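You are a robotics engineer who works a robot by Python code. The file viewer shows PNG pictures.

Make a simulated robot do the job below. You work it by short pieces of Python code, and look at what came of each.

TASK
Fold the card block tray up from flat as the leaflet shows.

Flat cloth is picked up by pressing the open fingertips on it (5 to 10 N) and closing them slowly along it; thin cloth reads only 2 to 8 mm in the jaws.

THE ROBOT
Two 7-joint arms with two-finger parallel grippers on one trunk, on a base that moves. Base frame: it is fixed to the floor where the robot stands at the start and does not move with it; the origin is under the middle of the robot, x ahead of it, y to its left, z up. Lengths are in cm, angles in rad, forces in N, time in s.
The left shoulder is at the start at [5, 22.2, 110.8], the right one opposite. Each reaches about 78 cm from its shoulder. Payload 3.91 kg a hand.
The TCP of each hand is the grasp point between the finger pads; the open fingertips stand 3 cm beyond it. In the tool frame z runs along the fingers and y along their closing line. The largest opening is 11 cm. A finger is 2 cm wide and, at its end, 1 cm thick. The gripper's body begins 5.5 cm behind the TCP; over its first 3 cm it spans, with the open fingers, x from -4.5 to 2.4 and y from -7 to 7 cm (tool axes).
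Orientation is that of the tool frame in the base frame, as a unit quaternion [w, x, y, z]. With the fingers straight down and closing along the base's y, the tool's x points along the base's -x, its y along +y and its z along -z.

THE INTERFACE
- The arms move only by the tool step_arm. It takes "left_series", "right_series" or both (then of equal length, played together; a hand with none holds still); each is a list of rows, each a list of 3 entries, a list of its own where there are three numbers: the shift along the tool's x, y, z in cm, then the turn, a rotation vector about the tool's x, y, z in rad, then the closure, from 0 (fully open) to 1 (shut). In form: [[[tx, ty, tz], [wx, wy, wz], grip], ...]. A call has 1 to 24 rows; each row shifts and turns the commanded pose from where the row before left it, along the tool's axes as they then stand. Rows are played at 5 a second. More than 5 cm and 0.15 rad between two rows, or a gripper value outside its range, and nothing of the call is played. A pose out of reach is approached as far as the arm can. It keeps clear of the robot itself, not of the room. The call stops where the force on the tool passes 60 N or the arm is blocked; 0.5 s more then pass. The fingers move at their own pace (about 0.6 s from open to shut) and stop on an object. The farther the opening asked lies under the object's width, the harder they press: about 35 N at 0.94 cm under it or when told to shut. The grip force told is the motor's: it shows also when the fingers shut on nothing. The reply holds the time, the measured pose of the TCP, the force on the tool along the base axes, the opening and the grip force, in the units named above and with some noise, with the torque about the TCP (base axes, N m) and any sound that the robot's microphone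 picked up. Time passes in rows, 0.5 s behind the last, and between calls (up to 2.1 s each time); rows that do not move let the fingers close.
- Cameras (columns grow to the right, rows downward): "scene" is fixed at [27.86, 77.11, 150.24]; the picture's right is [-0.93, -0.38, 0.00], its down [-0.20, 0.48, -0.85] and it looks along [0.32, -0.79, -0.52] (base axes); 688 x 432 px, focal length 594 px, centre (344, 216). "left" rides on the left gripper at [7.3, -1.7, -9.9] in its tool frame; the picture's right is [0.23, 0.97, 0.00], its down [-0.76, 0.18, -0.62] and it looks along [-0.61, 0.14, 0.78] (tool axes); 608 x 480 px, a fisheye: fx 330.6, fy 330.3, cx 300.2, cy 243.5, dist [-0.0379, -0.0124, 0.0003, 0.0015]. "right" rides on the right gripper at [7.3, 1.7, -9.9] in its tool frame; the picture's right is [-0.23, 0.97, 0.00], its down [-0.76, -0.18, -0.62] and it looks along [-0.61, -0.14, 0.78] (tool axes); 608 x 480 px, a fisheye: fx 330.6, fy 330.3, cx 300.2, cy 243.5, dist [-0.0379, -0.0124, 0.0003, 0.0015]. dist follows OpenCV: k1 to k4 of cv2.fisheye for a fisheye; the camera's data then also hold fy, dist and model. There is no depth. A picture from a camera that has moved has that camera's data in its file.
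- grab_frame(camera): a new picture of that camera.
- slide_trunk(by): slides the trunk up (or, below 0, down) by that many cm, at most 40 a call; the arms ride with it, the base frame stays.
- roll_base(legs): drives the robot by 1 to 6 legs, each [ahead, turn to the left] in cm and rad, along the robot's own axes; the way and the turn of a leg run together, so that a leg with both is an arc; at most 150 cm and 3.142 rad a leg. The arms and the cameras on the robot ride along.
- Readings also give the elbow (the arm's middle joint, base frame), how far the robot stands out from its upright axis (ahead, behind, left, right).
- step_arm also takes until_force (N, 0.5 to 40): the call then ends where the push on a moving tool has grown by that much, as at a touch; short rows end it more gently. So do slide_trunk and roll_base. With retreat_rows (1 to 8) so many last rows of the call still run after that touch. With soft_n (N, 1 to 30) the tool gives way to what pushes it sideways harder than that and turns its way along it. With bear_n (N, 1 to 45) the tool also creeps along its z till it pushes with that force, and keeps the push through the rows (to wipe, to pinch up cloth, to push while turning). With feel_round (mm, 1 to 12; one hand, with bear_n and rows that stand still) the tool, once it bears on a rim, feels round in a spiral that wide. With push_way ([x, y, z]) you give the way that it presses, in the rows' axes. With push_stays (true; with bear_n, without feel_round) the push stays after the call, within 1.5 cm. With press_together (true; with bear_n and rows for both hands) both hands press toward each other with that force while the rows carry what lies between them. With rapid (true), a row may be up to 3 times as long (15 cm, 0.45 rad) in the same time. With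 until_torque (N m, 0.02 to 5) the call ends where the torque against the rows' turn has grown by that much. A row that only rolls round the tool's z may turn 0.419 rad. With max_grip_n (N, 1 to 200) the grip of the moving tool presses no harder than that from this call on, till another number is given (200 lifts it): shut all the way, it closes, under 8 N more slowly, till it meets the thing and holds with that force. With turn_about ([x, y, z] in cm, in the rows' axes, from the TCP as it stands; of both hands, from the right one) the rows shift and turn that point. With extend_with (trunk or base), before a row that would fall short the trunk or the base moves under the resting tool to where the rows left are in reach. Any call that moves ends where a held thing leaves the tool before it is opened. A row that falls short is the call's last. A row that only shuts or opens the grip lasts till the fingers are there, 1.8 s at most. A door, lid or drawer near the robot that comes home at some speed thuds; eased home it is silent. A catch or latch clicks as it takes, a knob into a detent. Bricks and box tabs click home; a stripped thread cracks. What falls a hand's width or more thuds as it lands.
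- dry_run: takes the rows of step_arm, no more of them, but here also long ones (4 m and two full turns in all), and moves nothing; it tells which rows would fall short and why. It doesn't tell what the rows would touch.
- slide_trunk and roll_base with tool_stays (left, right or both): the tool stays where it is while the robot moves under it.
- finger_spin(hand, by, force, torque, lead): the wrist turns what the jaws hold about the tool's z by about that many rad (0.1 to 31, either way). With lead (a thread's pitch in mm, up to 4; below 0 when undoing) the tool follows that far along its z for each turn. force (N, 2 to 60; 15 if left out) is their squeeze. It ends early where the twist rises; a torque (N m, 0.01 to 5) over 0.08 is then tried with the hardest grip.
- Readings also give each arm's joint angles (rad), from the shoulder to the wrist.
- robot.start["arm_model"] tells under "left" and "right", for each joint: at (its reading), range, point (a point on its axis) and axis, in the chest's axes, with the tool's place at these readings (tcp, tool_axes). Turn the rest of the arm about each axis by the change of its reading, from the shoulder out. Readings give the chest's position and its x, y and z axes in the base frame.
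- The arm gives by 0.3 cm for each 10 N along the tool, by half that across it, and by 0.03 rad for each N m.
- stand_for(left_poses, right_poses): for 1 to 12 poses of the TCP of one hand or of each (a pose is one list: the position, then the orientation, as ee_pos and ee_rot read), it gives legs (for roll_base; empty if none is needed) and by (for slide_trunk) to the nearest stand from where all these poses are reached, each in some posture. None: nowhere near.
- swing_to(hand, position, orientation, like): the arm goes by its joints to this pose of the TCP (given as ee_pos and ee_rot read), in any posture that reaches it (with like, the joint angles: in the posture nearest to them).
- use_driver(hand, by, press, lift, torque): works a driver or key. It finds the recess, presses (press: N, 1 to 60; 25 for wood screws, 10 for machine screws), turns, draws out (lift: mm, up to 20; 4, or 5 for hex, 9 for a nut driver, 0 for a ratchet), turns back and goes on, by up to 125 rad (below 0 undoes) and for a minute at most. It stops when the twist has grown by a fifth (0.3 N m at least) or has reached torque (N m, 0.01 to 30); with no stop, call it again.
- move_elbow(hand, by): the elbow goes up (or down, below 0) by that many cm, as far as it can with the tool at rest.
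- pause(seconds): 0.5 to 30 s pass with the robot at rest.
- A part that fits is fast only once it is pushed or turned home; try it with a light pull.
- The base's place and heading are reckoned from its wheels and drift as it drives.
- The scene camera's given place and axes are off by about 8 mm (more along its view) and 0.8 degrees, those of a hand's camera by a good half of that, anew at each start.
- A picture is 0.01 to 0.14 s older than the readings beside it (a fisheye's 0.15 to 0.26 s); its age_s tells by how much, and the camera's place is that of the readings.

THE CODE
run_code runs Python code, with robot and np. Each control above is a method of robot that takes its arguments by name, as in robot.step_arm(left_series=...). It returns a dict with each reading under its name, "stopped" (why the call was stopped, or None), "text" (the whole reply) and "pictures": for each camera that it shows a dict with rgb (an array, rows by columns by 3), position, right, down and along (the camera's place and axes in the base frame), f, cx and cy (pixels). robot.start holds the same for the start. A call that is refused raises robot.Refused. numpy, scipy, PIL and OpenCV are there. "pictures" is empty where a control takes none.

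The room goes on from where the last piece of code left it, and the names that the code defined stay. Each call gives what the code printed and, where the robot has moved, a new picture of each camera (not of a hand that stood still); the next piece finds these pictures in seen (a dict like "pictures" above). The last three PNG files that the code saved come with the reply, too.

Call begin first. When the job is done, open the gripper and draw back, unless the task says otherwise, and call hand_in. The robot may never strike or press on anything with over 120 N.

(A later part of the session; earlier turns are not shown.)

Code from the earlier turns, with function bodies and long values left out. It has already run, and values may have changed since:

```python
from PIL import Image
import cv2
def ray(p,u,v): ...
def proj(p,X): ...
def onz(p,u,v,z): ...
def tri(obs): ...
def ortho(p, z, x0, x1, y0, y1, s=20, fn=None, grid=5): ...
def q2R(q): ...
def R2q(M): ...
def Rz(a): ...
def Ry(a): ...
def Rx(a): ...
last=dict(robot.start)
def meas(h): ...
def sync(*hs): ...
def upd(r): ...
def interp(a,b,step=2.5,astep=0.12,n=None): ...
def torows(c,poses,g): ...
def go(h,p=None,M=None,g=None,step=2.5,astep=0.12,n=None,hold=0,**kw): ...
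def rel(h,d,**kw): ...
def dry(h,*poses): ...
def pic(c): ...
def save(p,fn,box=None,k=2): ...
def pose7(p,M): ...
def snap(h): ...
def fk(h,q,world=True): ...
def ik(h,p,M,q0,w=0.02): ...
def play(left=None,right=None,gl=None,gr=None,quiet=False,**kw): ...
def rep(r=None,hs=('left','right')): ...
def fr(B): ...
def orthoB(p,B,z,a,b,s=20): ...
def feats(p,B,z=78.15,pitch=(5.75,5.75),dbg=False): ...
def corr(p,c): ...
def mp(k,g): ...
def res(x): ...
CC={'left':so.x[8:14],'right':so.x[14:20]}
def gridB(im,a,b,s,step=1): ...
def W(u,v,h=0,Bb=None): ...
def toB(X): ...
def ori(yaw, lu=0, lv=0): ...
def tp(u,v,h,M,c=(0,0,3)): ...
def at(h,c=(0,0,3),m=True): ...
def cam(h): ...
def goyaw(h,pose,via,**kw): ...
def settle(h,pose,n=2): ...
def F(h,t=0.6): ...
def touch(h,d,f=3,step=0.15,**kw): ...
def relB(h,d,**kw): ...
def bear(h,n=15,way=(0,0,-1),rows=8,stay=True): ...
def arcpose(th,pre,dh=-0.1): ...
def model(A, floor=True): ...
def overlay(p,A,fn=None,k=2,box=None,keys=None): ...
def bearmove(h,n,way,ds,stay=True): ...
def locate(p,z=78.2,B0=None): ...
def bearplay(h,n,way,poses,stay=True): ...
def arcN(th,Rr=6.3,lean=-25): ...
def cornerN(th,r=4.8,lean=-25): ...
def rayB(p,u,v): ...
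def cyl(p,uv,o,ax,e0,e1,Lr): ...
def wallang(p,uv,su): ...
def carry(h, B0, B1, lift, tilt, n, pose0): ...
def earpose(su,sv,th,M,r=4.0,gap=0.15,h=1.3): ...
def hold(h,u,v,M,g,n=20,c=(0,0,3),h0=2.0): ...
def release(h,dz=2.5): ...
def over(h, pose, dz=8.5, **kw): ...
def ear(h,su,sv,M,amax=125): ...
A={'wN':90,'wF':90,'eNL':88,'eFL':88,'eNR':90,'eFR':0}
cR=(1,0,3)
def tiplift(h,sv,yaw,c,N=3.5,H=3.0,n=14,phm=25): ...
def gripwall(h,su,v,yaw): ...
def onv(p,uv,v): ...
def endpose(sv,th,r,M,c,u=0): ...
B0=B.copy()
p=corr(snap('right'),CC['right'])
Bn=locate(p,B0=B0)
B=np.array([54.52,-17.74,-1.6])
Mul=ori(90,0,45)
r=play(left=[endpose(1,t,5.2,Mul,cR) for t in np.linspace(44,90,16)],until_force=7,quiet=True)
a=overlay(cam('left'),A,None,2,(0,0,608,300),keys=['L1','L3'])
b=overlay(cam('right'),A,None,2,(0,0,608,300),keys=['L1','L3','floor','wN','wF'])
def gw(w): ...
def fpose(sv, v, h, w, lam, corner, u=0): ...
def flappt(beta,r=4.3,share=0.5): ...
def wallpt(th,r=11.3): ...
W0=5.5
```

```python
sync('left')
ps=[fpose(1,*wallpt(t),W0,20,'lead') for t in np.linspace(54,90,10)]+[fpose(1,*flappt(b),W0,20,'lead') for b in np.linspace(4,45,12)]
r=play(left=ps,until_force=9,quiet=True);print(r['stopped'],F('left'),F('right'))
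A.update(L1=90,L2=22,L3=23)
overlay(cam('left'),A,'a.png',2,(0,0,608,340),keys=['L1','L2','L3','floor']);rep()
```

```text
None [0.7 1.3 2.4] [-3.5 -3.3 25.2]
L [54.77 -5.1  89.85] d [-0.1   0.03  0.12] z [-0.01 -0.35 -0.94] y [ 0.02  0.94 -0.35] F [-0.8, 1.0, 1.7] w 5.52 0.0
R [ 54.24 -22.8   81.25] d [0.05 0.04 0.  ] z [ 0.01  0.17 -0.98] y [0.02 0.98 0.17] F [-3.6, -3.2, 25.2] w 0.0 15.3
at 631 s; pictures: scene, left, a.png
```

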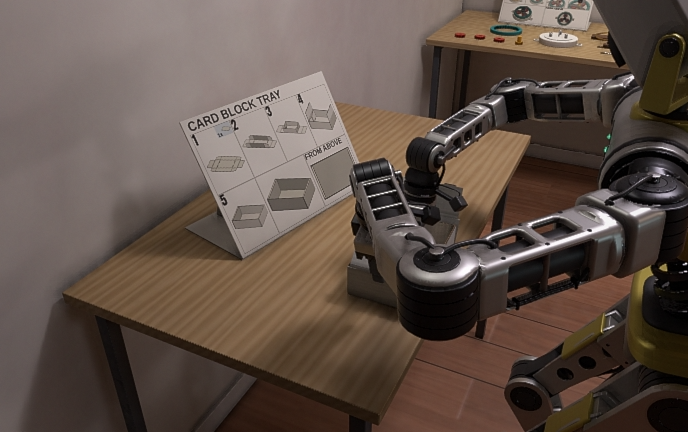

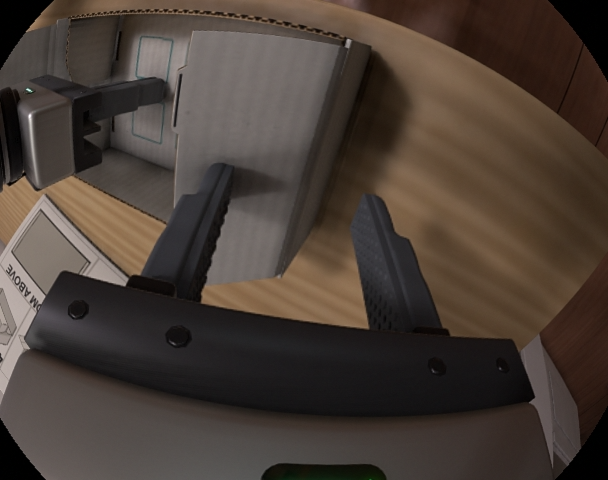

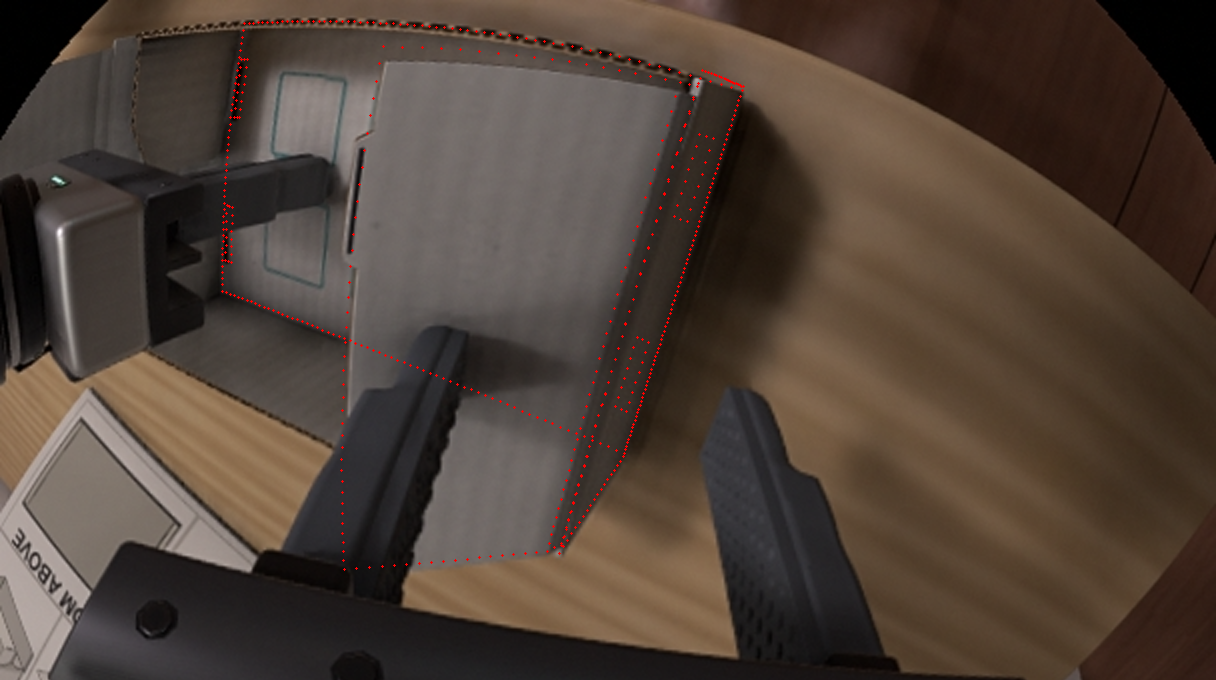

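```python
ps=[fpose(1,*flappt(b,r_),W0,20,'lead') for b,r_ in zip(np.linspace(49,70,6),np.linspace(4.4,5.1,6))]+[fpose(1,*flappt(b,4.15),W0,20,'pad') for b in np.linspace(74,100,8)]
r=play(left=ps,until_force=9,quiet=True);print(r['stopped'],F('left'),F('right'))
A.update(L1=90,L2=50,L3=50)
a=overlay(cam('left'),A,None,2,(0,0,608,340),keys=['L1','L2','L3','floor']);b=overlay(cam('right'),A,None,2,(0,0,608,340),keys=['L1','L2','L3','floor'])
Image.fromarray(np.vstack([a,b])).save('a.png')
print(at('left',(0,-W0/2,3)),at('left',(0,W0/2,3)))
```

```text
None [-1.3 -0.7  1.5] [-3.6 -2.7 25. ]
[0.026 6.505 6.519] [ 0.01  11.664  4.613]
at 636 s; pictures: scene, left, a.png
```

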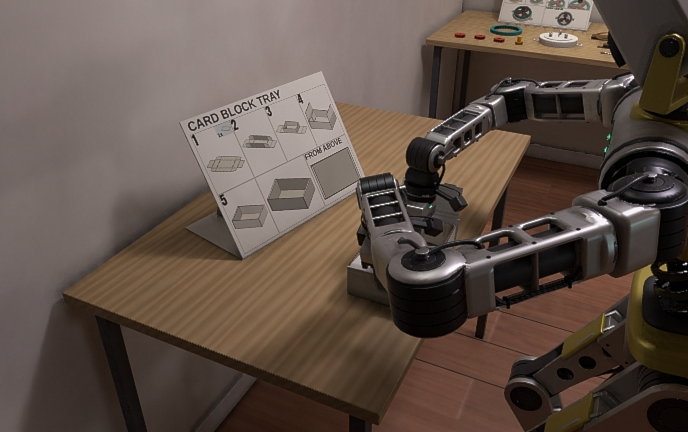

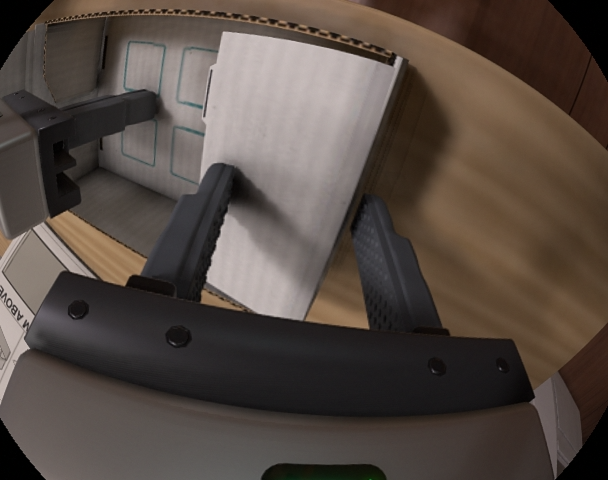

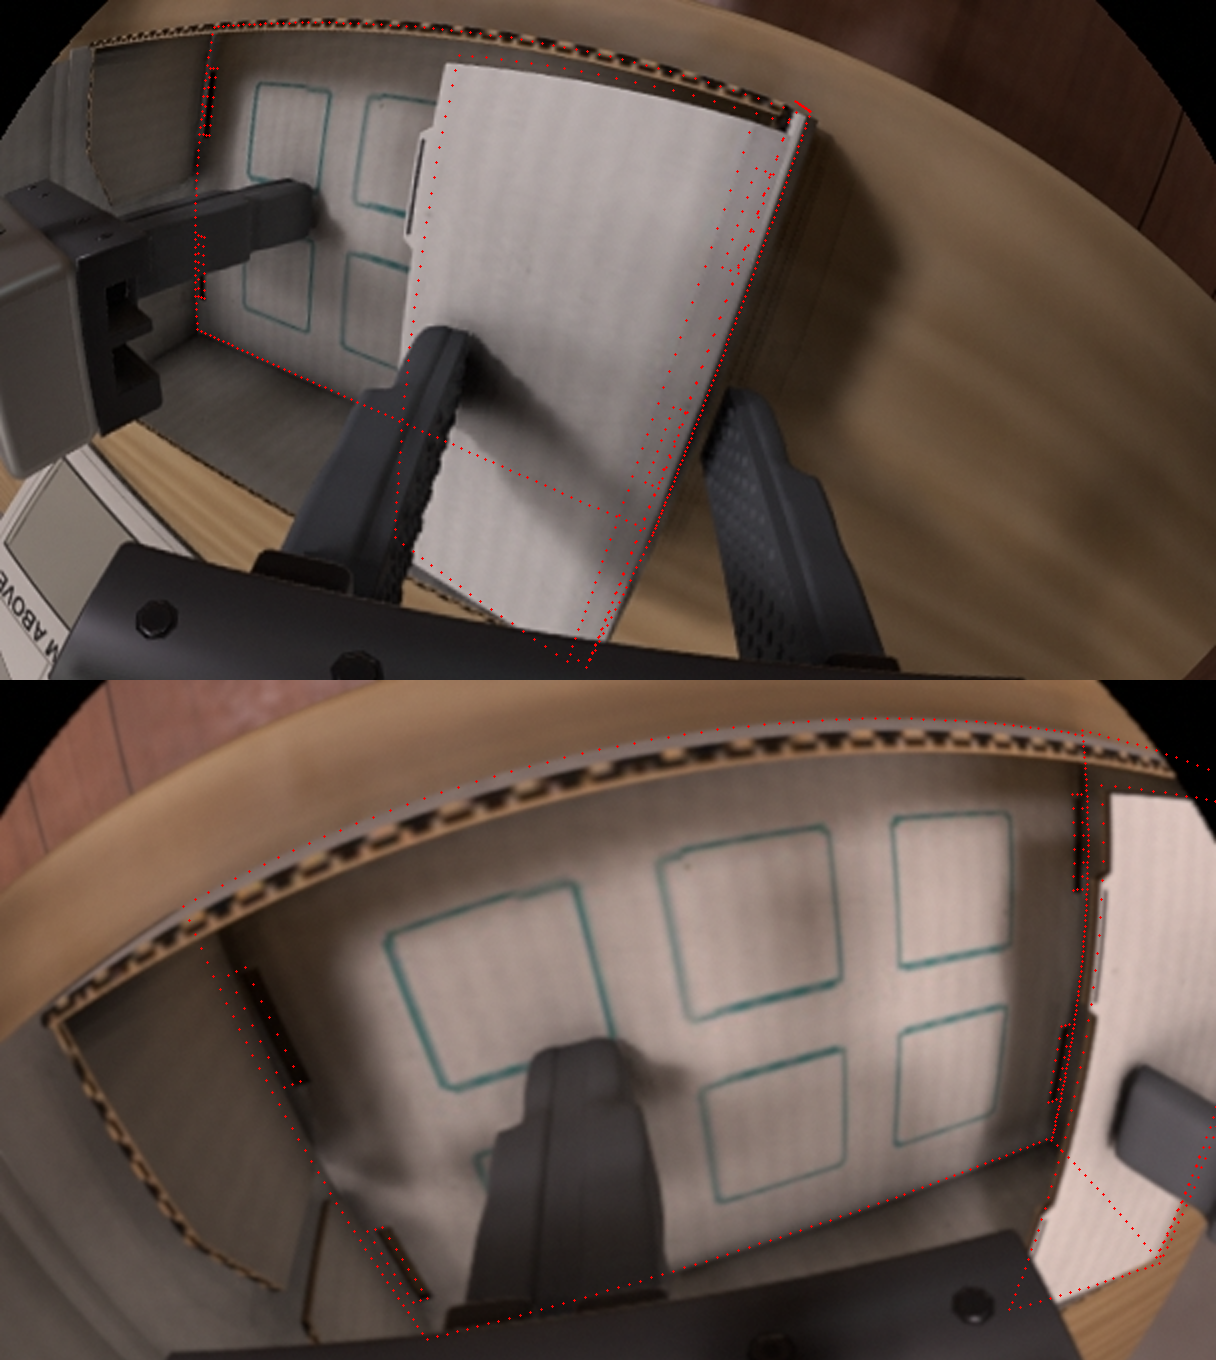

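```python
def rollrows(sv,betas,w0,VO=11.5,r=4.3):
    ps=[];gs=[];wp=w0
    for b in betas:
        lam=float(np.interp(b,[100,150],[20,0]));t=np.radians(b)
        sh=np.interp(b,[100,130],[0,1]);v3=10.75-0.15*sh;h3=6.85-0.35*sh
        vi=v3-r*np.sin(t)+0.15*np.cos(t);hi=h3+r*np.cos(t)+0.15*np.sin(t)
        w=(VO-vi)/np.cos(np.radians(lam))
        if wp-w<0.32: w=wp
        wp=w
        M=ori(0,0,sv*lam);ps.append(tp(0,sv*VO,hi-w*np.sin(np.radians(lam)),M,(0,sv*w/2,3)));gs.append(gw(w))
    return ps,gs
ps,gs=rollrows(1,np.linspace(104,150,14),W0);print([round(11*(1-g),2) for g in gs])
r=play(left=ps,gl=gs,until_force=12,quiet=True);print(r['stopped'],F('left'),F('right'));rep(r)
A.update(L1=90,L2=90,L3=60)
a=overlay(cam('left'),A,None,2,(0,0,608,340),keys=['L1','L2','L3','floor']);b=overlay(cam('right'),A,None,2,(0,0,608,340),keys=['L1','L2','L3','floor'])
Image.fromarray(np.vstack([a,b])).save('a.png')
```

```text
[5.5, 5.16, 5.16, 5.16, 4.82, 4.82, 4.82, 4.39, 4.39, 4.02, 4.02, 3.62, 3.62, 3.18]
None [1.1 1.8 4.2] [-2.  -2.7 25.2]
L [54.85 -7.72 84.06] d [0.05 0.11 0.26] z [-0.  0. -1.] y [0.02 1.   0.  ] F [1.3, 1.6, 4.5] w 3.23 2.2
R [ 54.21 -22.79  81.29] d [0.02 0.05 0.04] z [ 0.01  0.18 -0.98] y [0.02 0.98 0.18] F [-2.1, -2.6, 25.2] w 0.0 15.3
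at 640 s; pictures: scene, left, a.png
```

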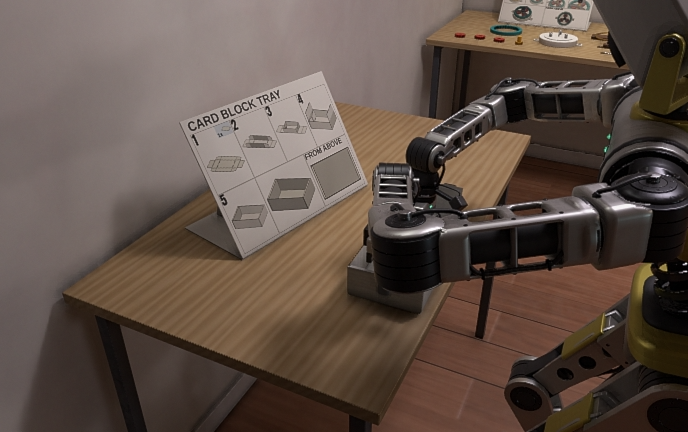

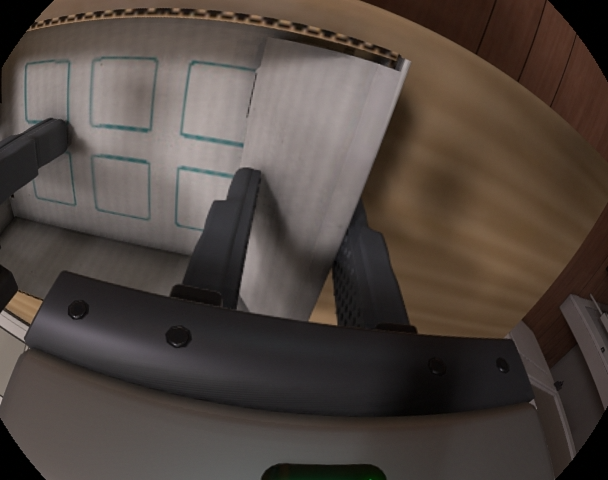

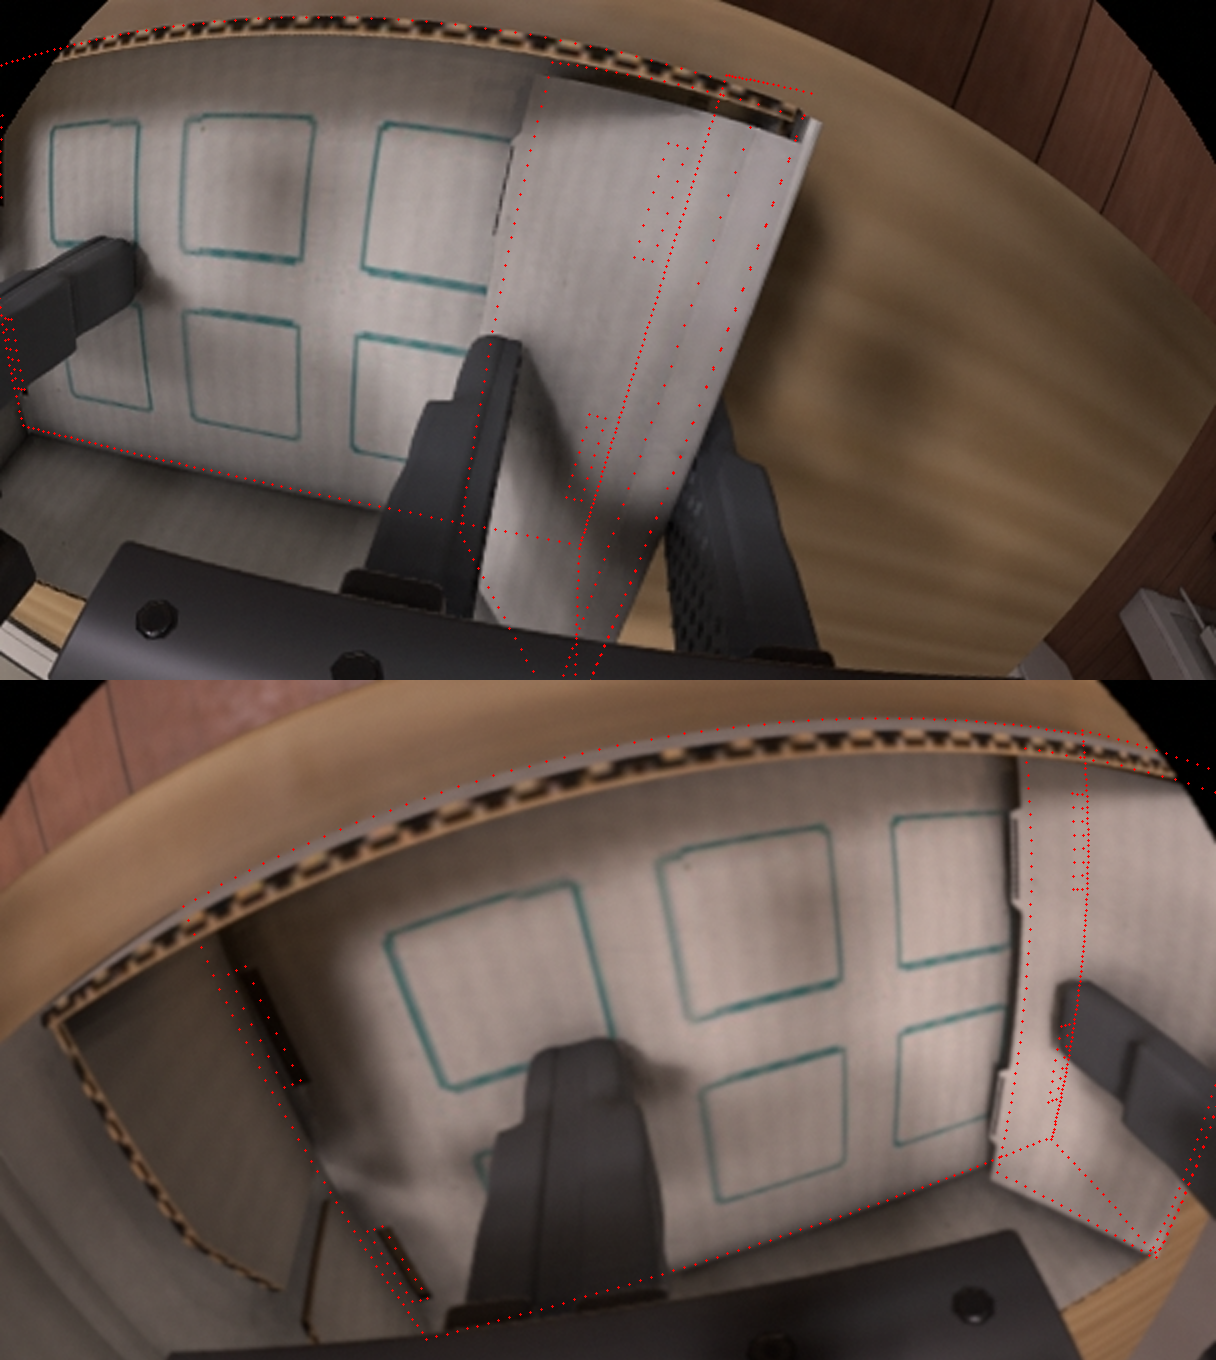

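```python
def pinch(h,sv,w,hh,VO=11.45,u=0,**kw):
    M=ori(0);po=tp(u,sv*VO,hh,M,(0,sv*w/2,3))
    r=play(**{h:[po]*2,'g'+h[0]:gw(w)},quiet=True,**kw)
    extra=[l for l in r['text'].split('\n') if 'joints allow' not in l and not any(l.startswith(k) for k in ('t:','left_','right_','trunk t','robot x','stands','chest'))]
    print(w,r[h+'_grip_width'],r[h+'_finger_force'],r[h+'_ft_force'],extra,[ (k,r[k]) for k in r if 'sound' in k])
    return r
for w,hh in [(2.8,2.7),(2.4,2.55),(2.0,2.4),(1.6,2.3),(1.25,2.25)]:
    r=pinch('left',1,w,hh)
    if r['stopped'] or r['left_finger_force']>18: break
A.update(L1=90,L2=90,L3=90)
a=overlay(cam('left'),A,None,2,(0,0,608,340),keys=['L1','L2','L3','floor']);b=overlay(cam('right'),A,None,2,(0,0,608,340),keys=['L1','L2','L3','floor'])
Image.fromarray(np.vstack([a,b])).save('a.png')
```

```text
2.8 2.89 2.8 [-0.5, 1.6, 4.1] [] []
2.4 2.51 3.3 [0.6, 2.1, 6.3] [] []
2.0 2.32 10.3 [0.2, 0.8, 6.8] [] []
1.6 2.05 17.6 [-0.8, 0.4, 8.5] [] []
1.25 2.06 20.2 [-1.9, -1.6, 8.5] [] []
at 643 s; pictures: scene, left, a.png
```

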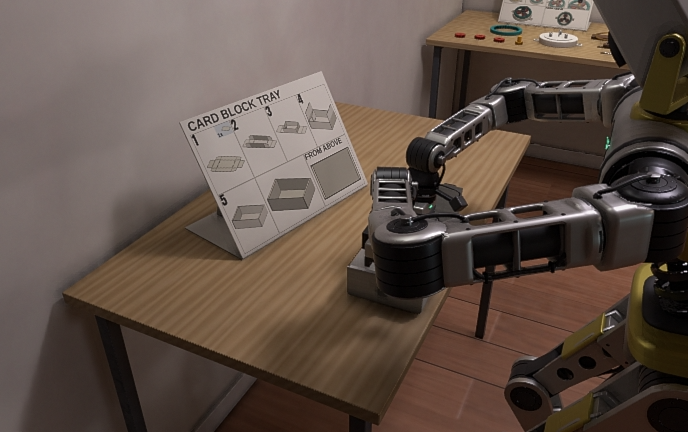

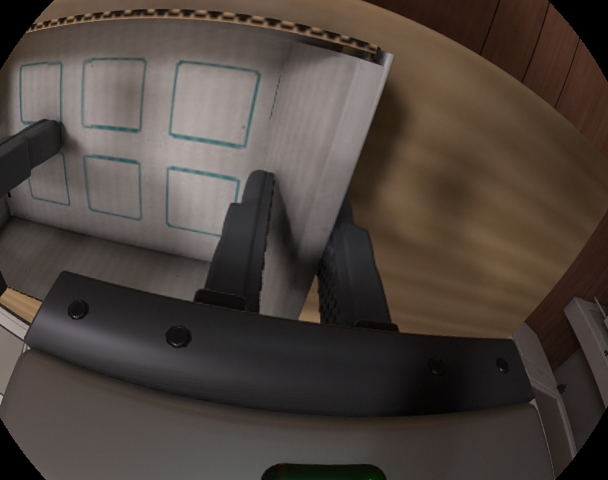

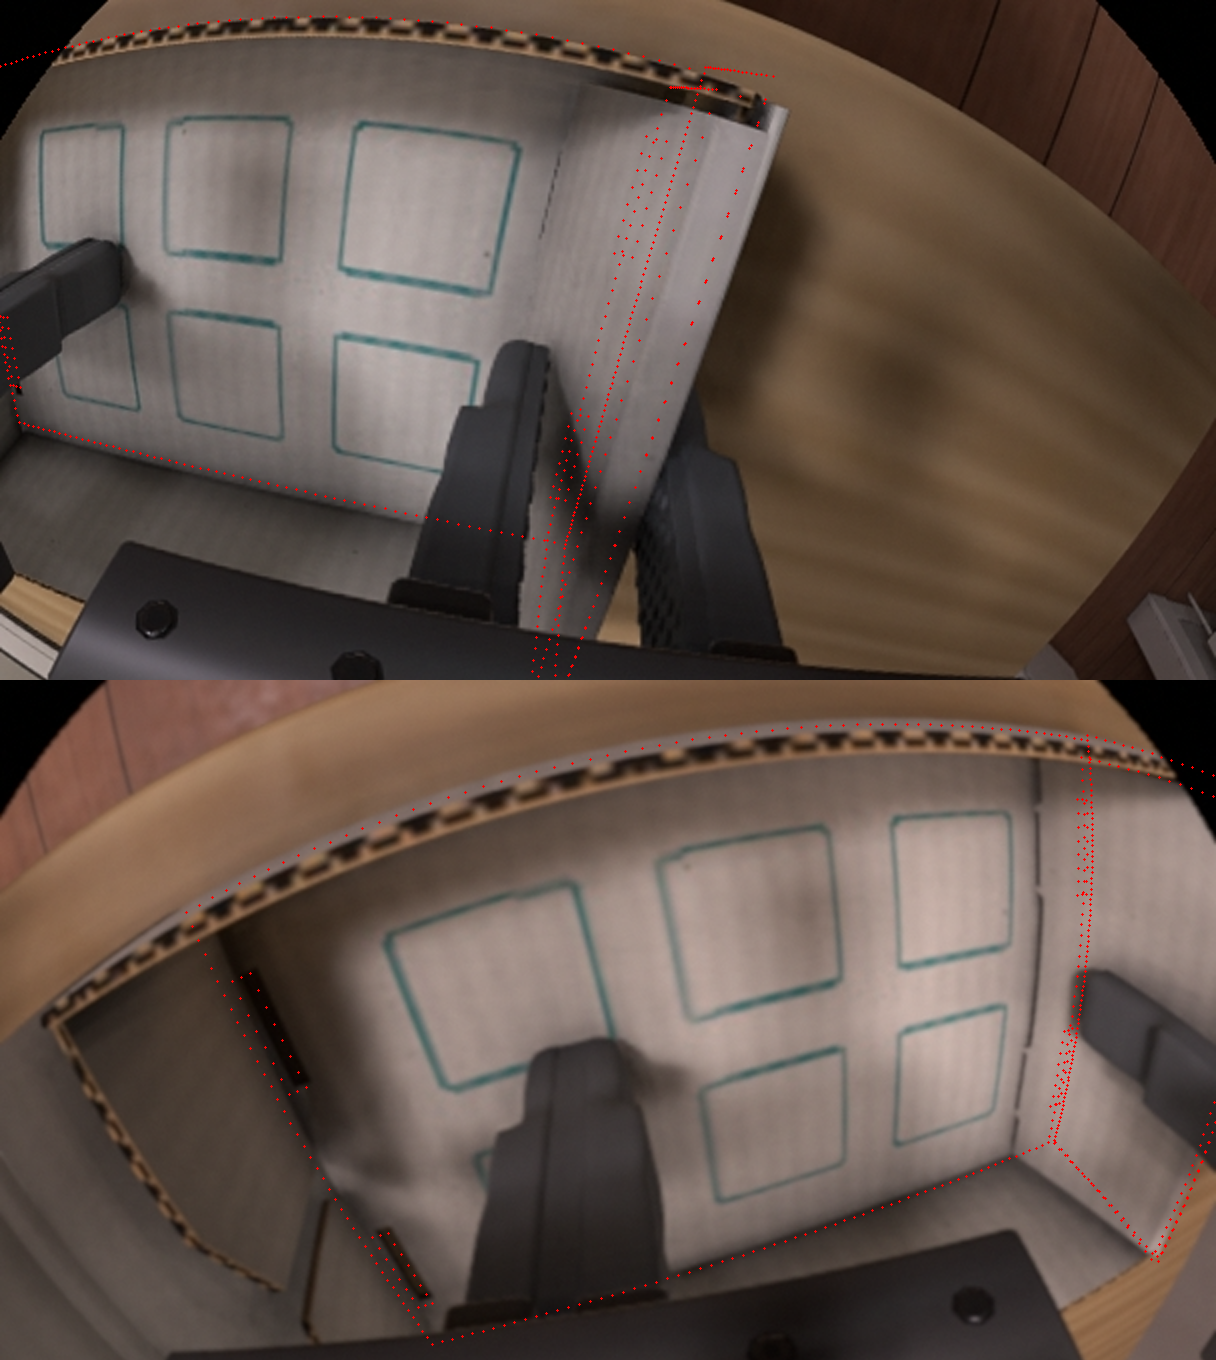

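```python
print(at('left',(0,1.03,3)))
for hh in [2.5,2.75,3.0,3.25]:
    w=last['left_grip_width']
    po=tp(0,11.45,hh,ori(0),(0,(w-0.2)/2,3))
    r=play(left=[po]*3,gl=1,quiet=True);print(hh,r['left_grip_width'],r['left_finger_force'],r['left_ft_force'],at('left',(0,r['left_grip_width']/2,3)),[l for l in r['text'].split('\n') if 'joints allow' not in l and not any(l.startswith(k) for k in ('t:','left_','right_','trunk t','robot x','stands','chest'))])
    if r['left_grip_width']<1.1 or r['left_ft_force'][2]<-3: break
a=overlay(cam('left'),A,None,2,(0,0,608,340),keys=['L1','L2','L3','floor']);b=overlay(cam('right'),A,None,2,(0,0,608,340),keys=['L1','L2','L3','floor'])
Image.fromarray(np.vstack([a,b])).save('a.png')
```

```text
[-0.054 11.671  2.726]
2.5 2.06 19.7 [-1.4, 3.7, 4.7] [-0.053 11.661  2.726] []
2.75 2.06 20.0 [0.6, 1.7, -0.5] [-0.053 11.657  2.728] []
3.0 1.92 19.5 [2.2, 1.9, 0.4] [-0.025 11.595  3.094] []
3.25 1.73 19.1 [1.0, 1.6, -0.1] [-0.088 11.491  3.268] []
at 647 s; pictures: scene, left, a.png
```

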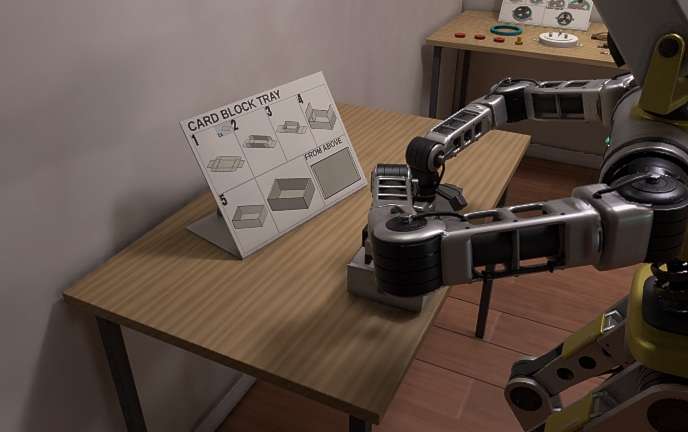

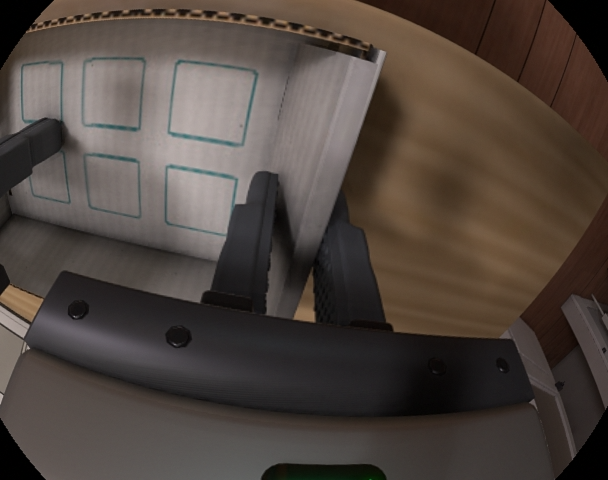

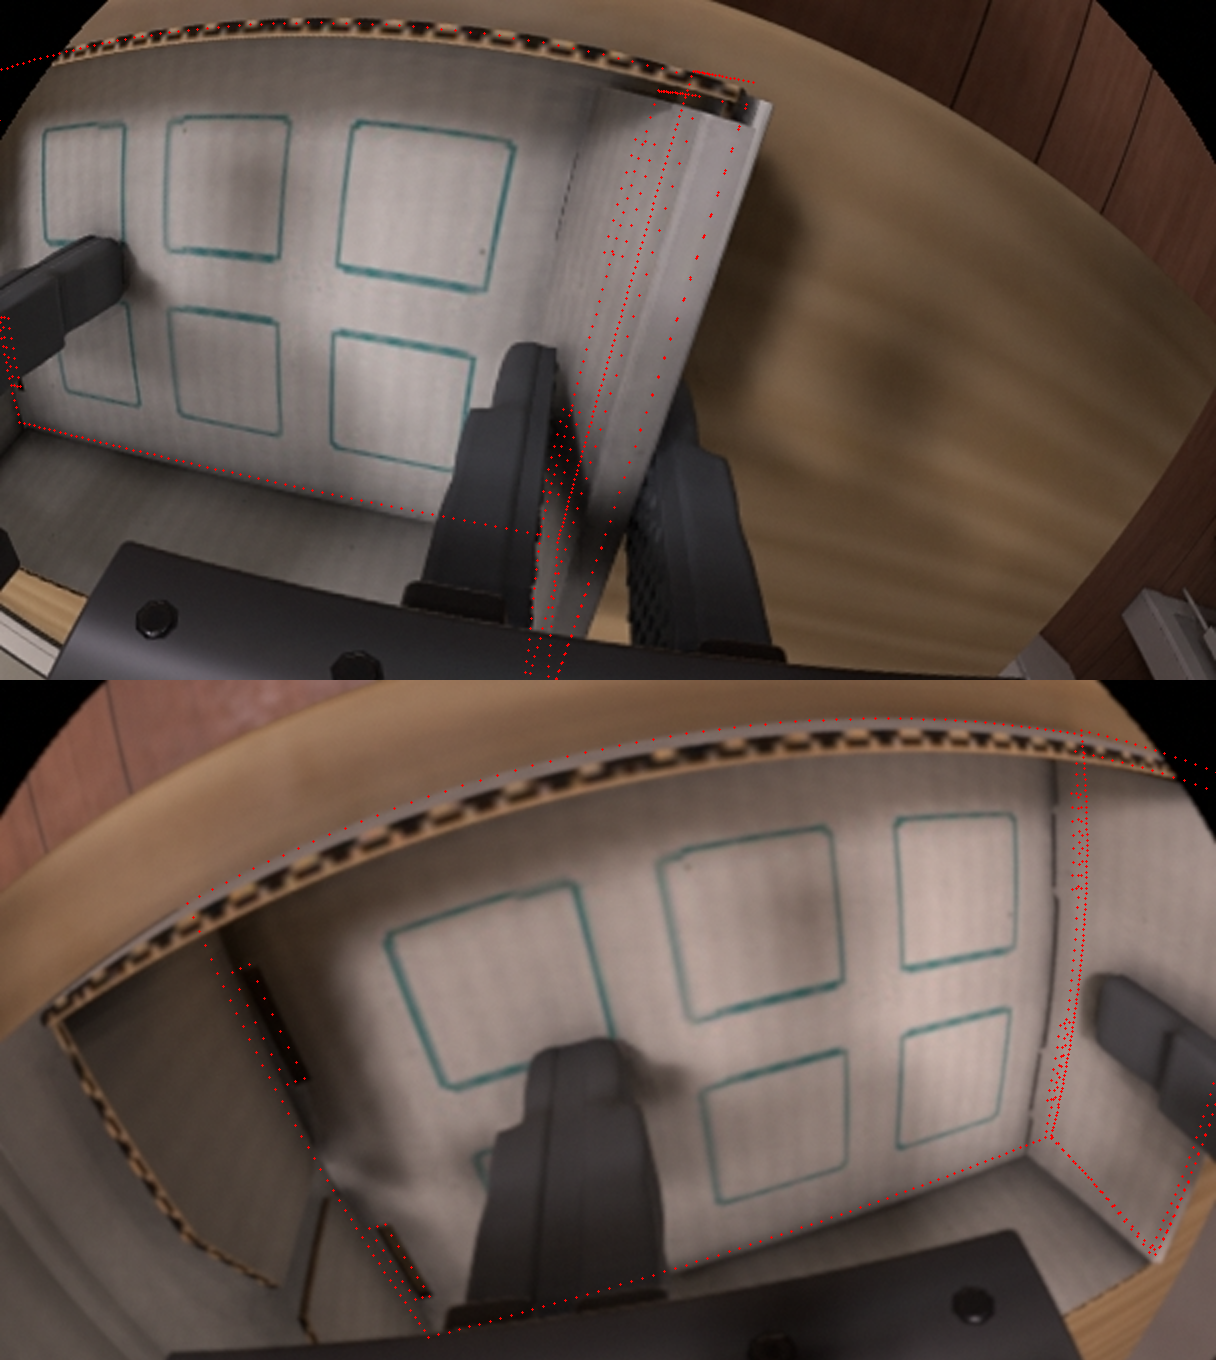

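```python
def ex(r): return [l for l in r['text'].split('\n') if 'joints allow' not in l and not any(l.startswith(k) for k in ('t:','left_','right_','trunk t','robot x','stands','chest'))]
def pst(h,r,sv): print(r[h+'_grip_width'],r[h+'_finger_force'],r[h+'_ft_force'],at(h,(0,sv*r[h+'_grip_width']/2,3)).round(2),ex(r))
w=2.7
po=tp(0,11.6,3.2,ori(0),(0,w/2,3));r=play(left=[po]*3,gl=gw(w),quiet=True);pst('left',r,1)
r=go('left',*tp(0,11.6,1.1,ori(0),(0,w/2,3)),step=0.3,until_force=8,quiet=True);pst('left',r,1)
p0=cam('right')
for w,hh in [(2.2,1.15),(1.8,1.25),(1.4,1.35),(1.0,1.45),(0.5,1.55)]:
    wc=max(w,0.95,last['left_grip_width']-0.45)
    po=tp(0,11.5,hh,ori(0),(0,wc/2,3));r=play(left=[po]*3,gl=gw(w),quiet=True);pst('left',r,1)
a=overlay(cam('left'),A,None,2,(0,0,608,340),keys=['L1','L2','L3','floor']);b=overlay(cam('right'),A,None,2,(0,0,608,340),keys=['L1','L2','L3','floor'])
Image.fromarray(np.vstack([a,b])).save('a.png')
```

```text
2.51 1.7 [-1.3, 1.1, 0.2] [-0.03 11.66  3.42] []
2.71 0.9 [-0.4, -0.1, 0.7] [-0.18 11.58  1.43] []
2.46 8.7 [-1.4, 2.2, 0.8] [-0.19 11.66  1.29] []
2.22 12.1 [-1.8, 1.3, 0.6] [-0.04 11.6   1.35] []
1.86 14.9 [-2.7, 1.1, 1.0] [-0.19 11.61  1.44] []
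1.38 13.5 [-2.1, 1.7, 0.5] [-0.11 11.65  1.44] []
0.96 16.9 [-2.5, 2.1, -1.7] [-0.04 11.51  1.6 ] []
at 655 s; pictures: scene, left, a.png
```

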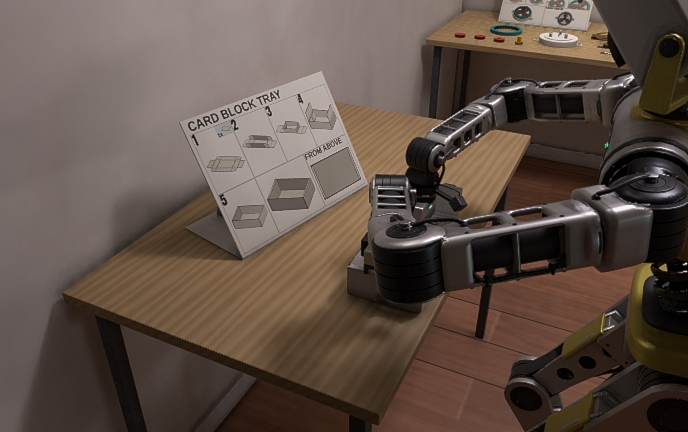

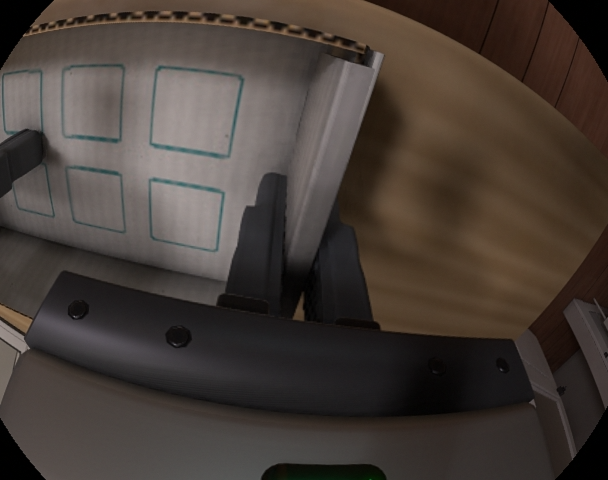

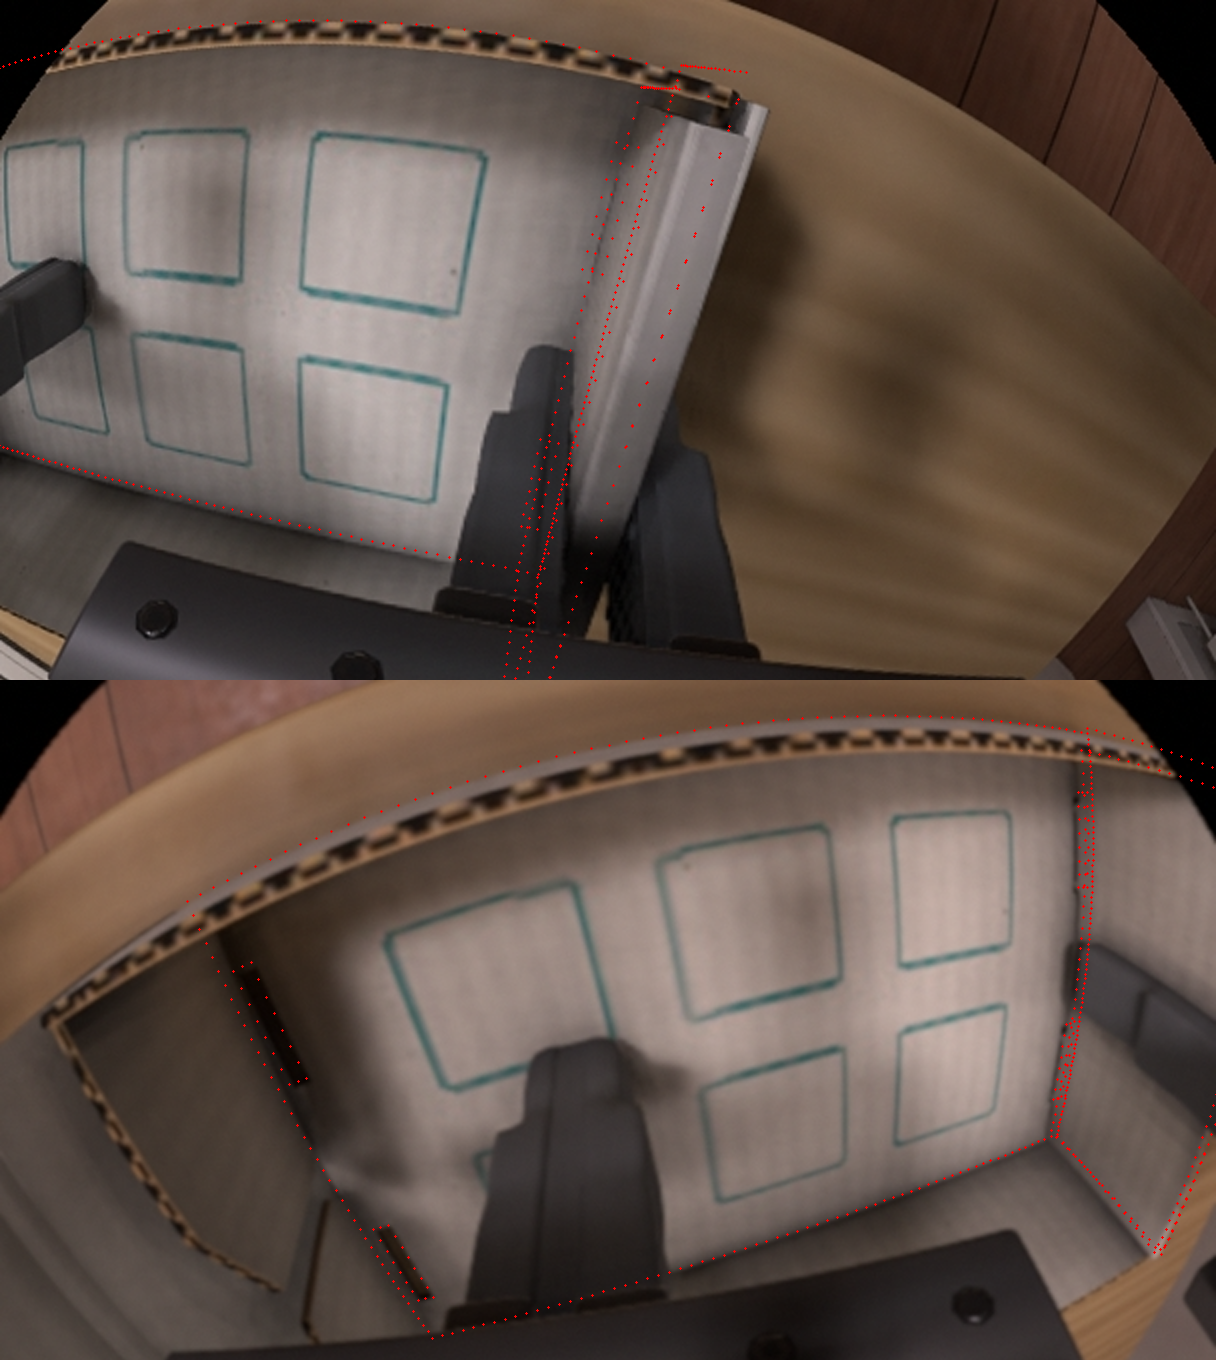

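```python
for hh in [1.5,1.3,1.1,0.95]:
    po=tp(0,11.45,hh,ori(0),(0,0.45,3));r=play(left=[po]*3,gl=1,quiet=True);pst('left',r,1)
    if r['left_ft_force'][2]>9: break
print(r['text'])
pr=cam('right');save(pr,'a.png',(470,20,608,300),5)
```

```text
0.86 18.7 [-1.9, 2.4, -1.9] [-0.03 11.52  1.6 ] []
0.86 18.2 [-3.9, 2.2, 1.4] [-0.03 11.52  1.6 ] []
0.86 19.1 [-3.1, 4.5, 5.8] [-0.03 11.53  1.6 ] []
0.86 18.7 [-3.7, 4.6, 11.3] [-0.03 11.52  1.6 ] []
t: 657.5
left_ee_pos: [54.81, -6.67, 82.55]
left_ee_rot: [-0.002, 0.012, 1.0, 0.002]
left_ft_force: [-3.7, 4.6, 11.3]
left_mean force: [-3.8, 4.02, 10.73]
left_moment: [0.16, 0.21, -0.07]
left_grip_width: 0.86
left_finger_force: 18.7
left_joint angles: [1.477, 0.651, -1.763, 1.819, -1.703, 1.354, -1.92]
left_elbow: [44.31, 19.34, 108.26]
right_ee_pos: [54.33, -22.63, 81.1]
right_ee_rot: [0.008, 0.011, 0.996, 0.089]
right_ft_force: [-1.8, -2.6, 24.4]
right_mean force: [-1.49, -3.32, 24.08]
right_still pressing with: 25
right_moment: [-0.08, 0.12, 0.02]
right_grip_width: 0.0
right_finger_force: 15.0
right_joint angles: [1.297, 0.428, -1.581, 1.682, -1.785, 1.307, -1.915]
right_elbow: [42.34, -51.98, 103.16]
left joints allow a turn about the tool's z of: [1.047, -4.887]
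trunk travel left (down, up): [-34.9, 13.4]
robot x, y, heading: [12.49, -17.72, -0.057]
stands out: [46.7, 29.3, 45.1, 38.4]
chest position: [12.17, -17.71, 110.68]
chest axes: [[0.9984, -0.0569, 0.0028], [0.0569, 0.9984, 0.0001], [-0.0028, 0.0001, 1.0]]
at 658 s; pictures: scene, a.png
```

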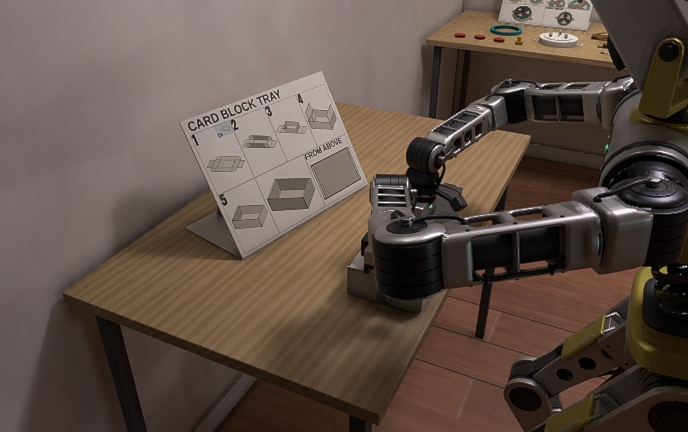

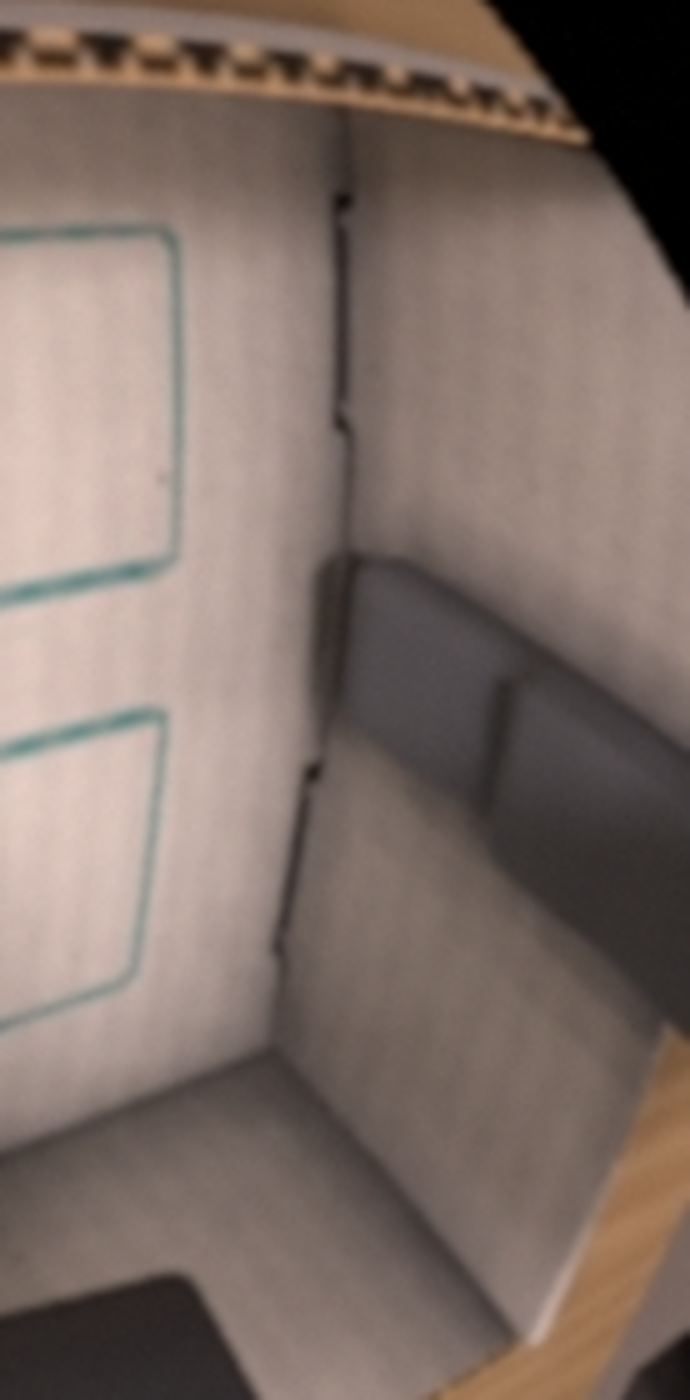

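```python
print({k:v for k,v in last.items() if k not in robot.start})
po=tp(0,11.5,1.55,ori(0),(0,0.45,3));r=play(left=[po]*2,gl=1,quiet=True);pst('left',r,1)
ims=[cam('right')['rgb'][30:280,480:608]]
for w in [0.75,1.1,1.5,2.0]:
    r=play(left=[po]*3,gl=gw(w),quiet=True);pst('left',r,1);print([k for k in r if k not in robot.start])
    ims.append(cam('right')['rgb'][30:280,480:608])
Image.fromarray(cv2.resize(np.hstack(ims),None,fx=3,fy=3,interpolation=cv2.INTER_CUBIC)).save('a.png')
```

```text
{"right joints allow a turn about the tool's z of": [5.411, -1.047], 'right hand out of reach, approached as far as the arm can': 'row 4 (row 4: the arm is stretched; short by 1.5 cm and 0.0 rad)', "left joints allow a turn about the tool's z of": [1.047, -4.887], 'left_mean force': [-3.8, 4.02, 10.73], 'right_mean force': [-1.49, -3.32, 24.08], 'stopped in row 15 (left hand)': "the force on the tool changed by as much as was asked; the commanded pose now lies on the row's line, as far along as the tool got", 'stopped in row 15 (right hand)': "the force on the tool changed by as much as was asked; the commanded pose now lies on the row's line, as far along as the tool got", 'stopped in row 6 (right hand)': "the force on the tool changed by as much as was asked; the commanded pose now lies on the row's line, as far along as the tool got", 'stopped in row 8 (left hand)': "the force on the tool changed by as much as was asked; the commanded pose now lies on the row's line, as far along as the tool got", 'right_still pressing with': 25, 'stopped in row 10 (left hand)': "the force on the tool changed by as much as was asked; the commanded pose now lies on the row's line, as far along as the tool got", 'stopped in row 9 (left hand)': "the force on the tool changed by as much as was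 asked; the commanded pose now lies on the row's line, as far along as the tool got", 'stopped in row 4 (left hand)': "the force on the tool changed by as much as was asked; the commanded pose now lies on the row's line, as far along as the tool got", 'left_still pressing with': 20, 'stopped in row 7 (right hand)': "the force on the tool changed by as much as was asked; the commanded pose now lies on the row's line, as far along as the tool got", 'stopped in row 7 (left hand)': "the force on the tool changed by as much as was asked; the commanded pose now lies on the row's line, as far along as the tool got", 'stopped in row 8 (right hand)': "the force on the tool changed by as much as was asked; the commanded pose now lies on the row's line, as far along as the tool got", 'stopped in row 12 (left hand)': "the force on the tool changed by as much as was asked; the commanded pose now lies on the row's line, as far along as the tool got", 'stopped in row 13 (right hand)': "the force on the tool changed by as much as was asked; the commanded pose now lies on the row's line, as far along as the tool got", 'stopped in row 14 (left hand)': "the force on the tool changed by as much as was asked; the commanded pose now lies on the row's line, as far along as the tool got", 'stopped in row 9 (right hand)': "the force on the tool changed by as much as was asked; the commanded pose now lies on the row's line, as far along as the tool got"}
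0.86 18.9 [-1.0, 1.0, -3.1] [-0.03 11.52  1.6 ] []
0.92 4.9 [0.1, -1.7, 0.4] [-0.11 11.61  1.56] []
['left_mean force', 'right_mean force', 'right_still pressing with', "left joints allow a turn about the tool's z of"]
1.06 1.0 [0.0, 0.1, 0.5] [-0.15 11.65  1.55] []
['left_mean force', 'right_mean force', 'right_still pressing with', "left joints allow a turn about the tool's z of"]
1.48 0.0 [0.5, -0.6, -0.2] [-0.16 11.9   1.53] []
['left_mean force', 'right_mean force', 'right_still pressing with', "left joints allow a turn about the tool's z of"]
1.98 0.1 [0.6, 0.6, -0.1] [-0.14 12.13  1.58] []
['left_mean force', 'right_mean force', 'right_still pressing with', "left joints allow a turn about the tool's z of"]
at 662 s; pictures: scene, left, a.png
```

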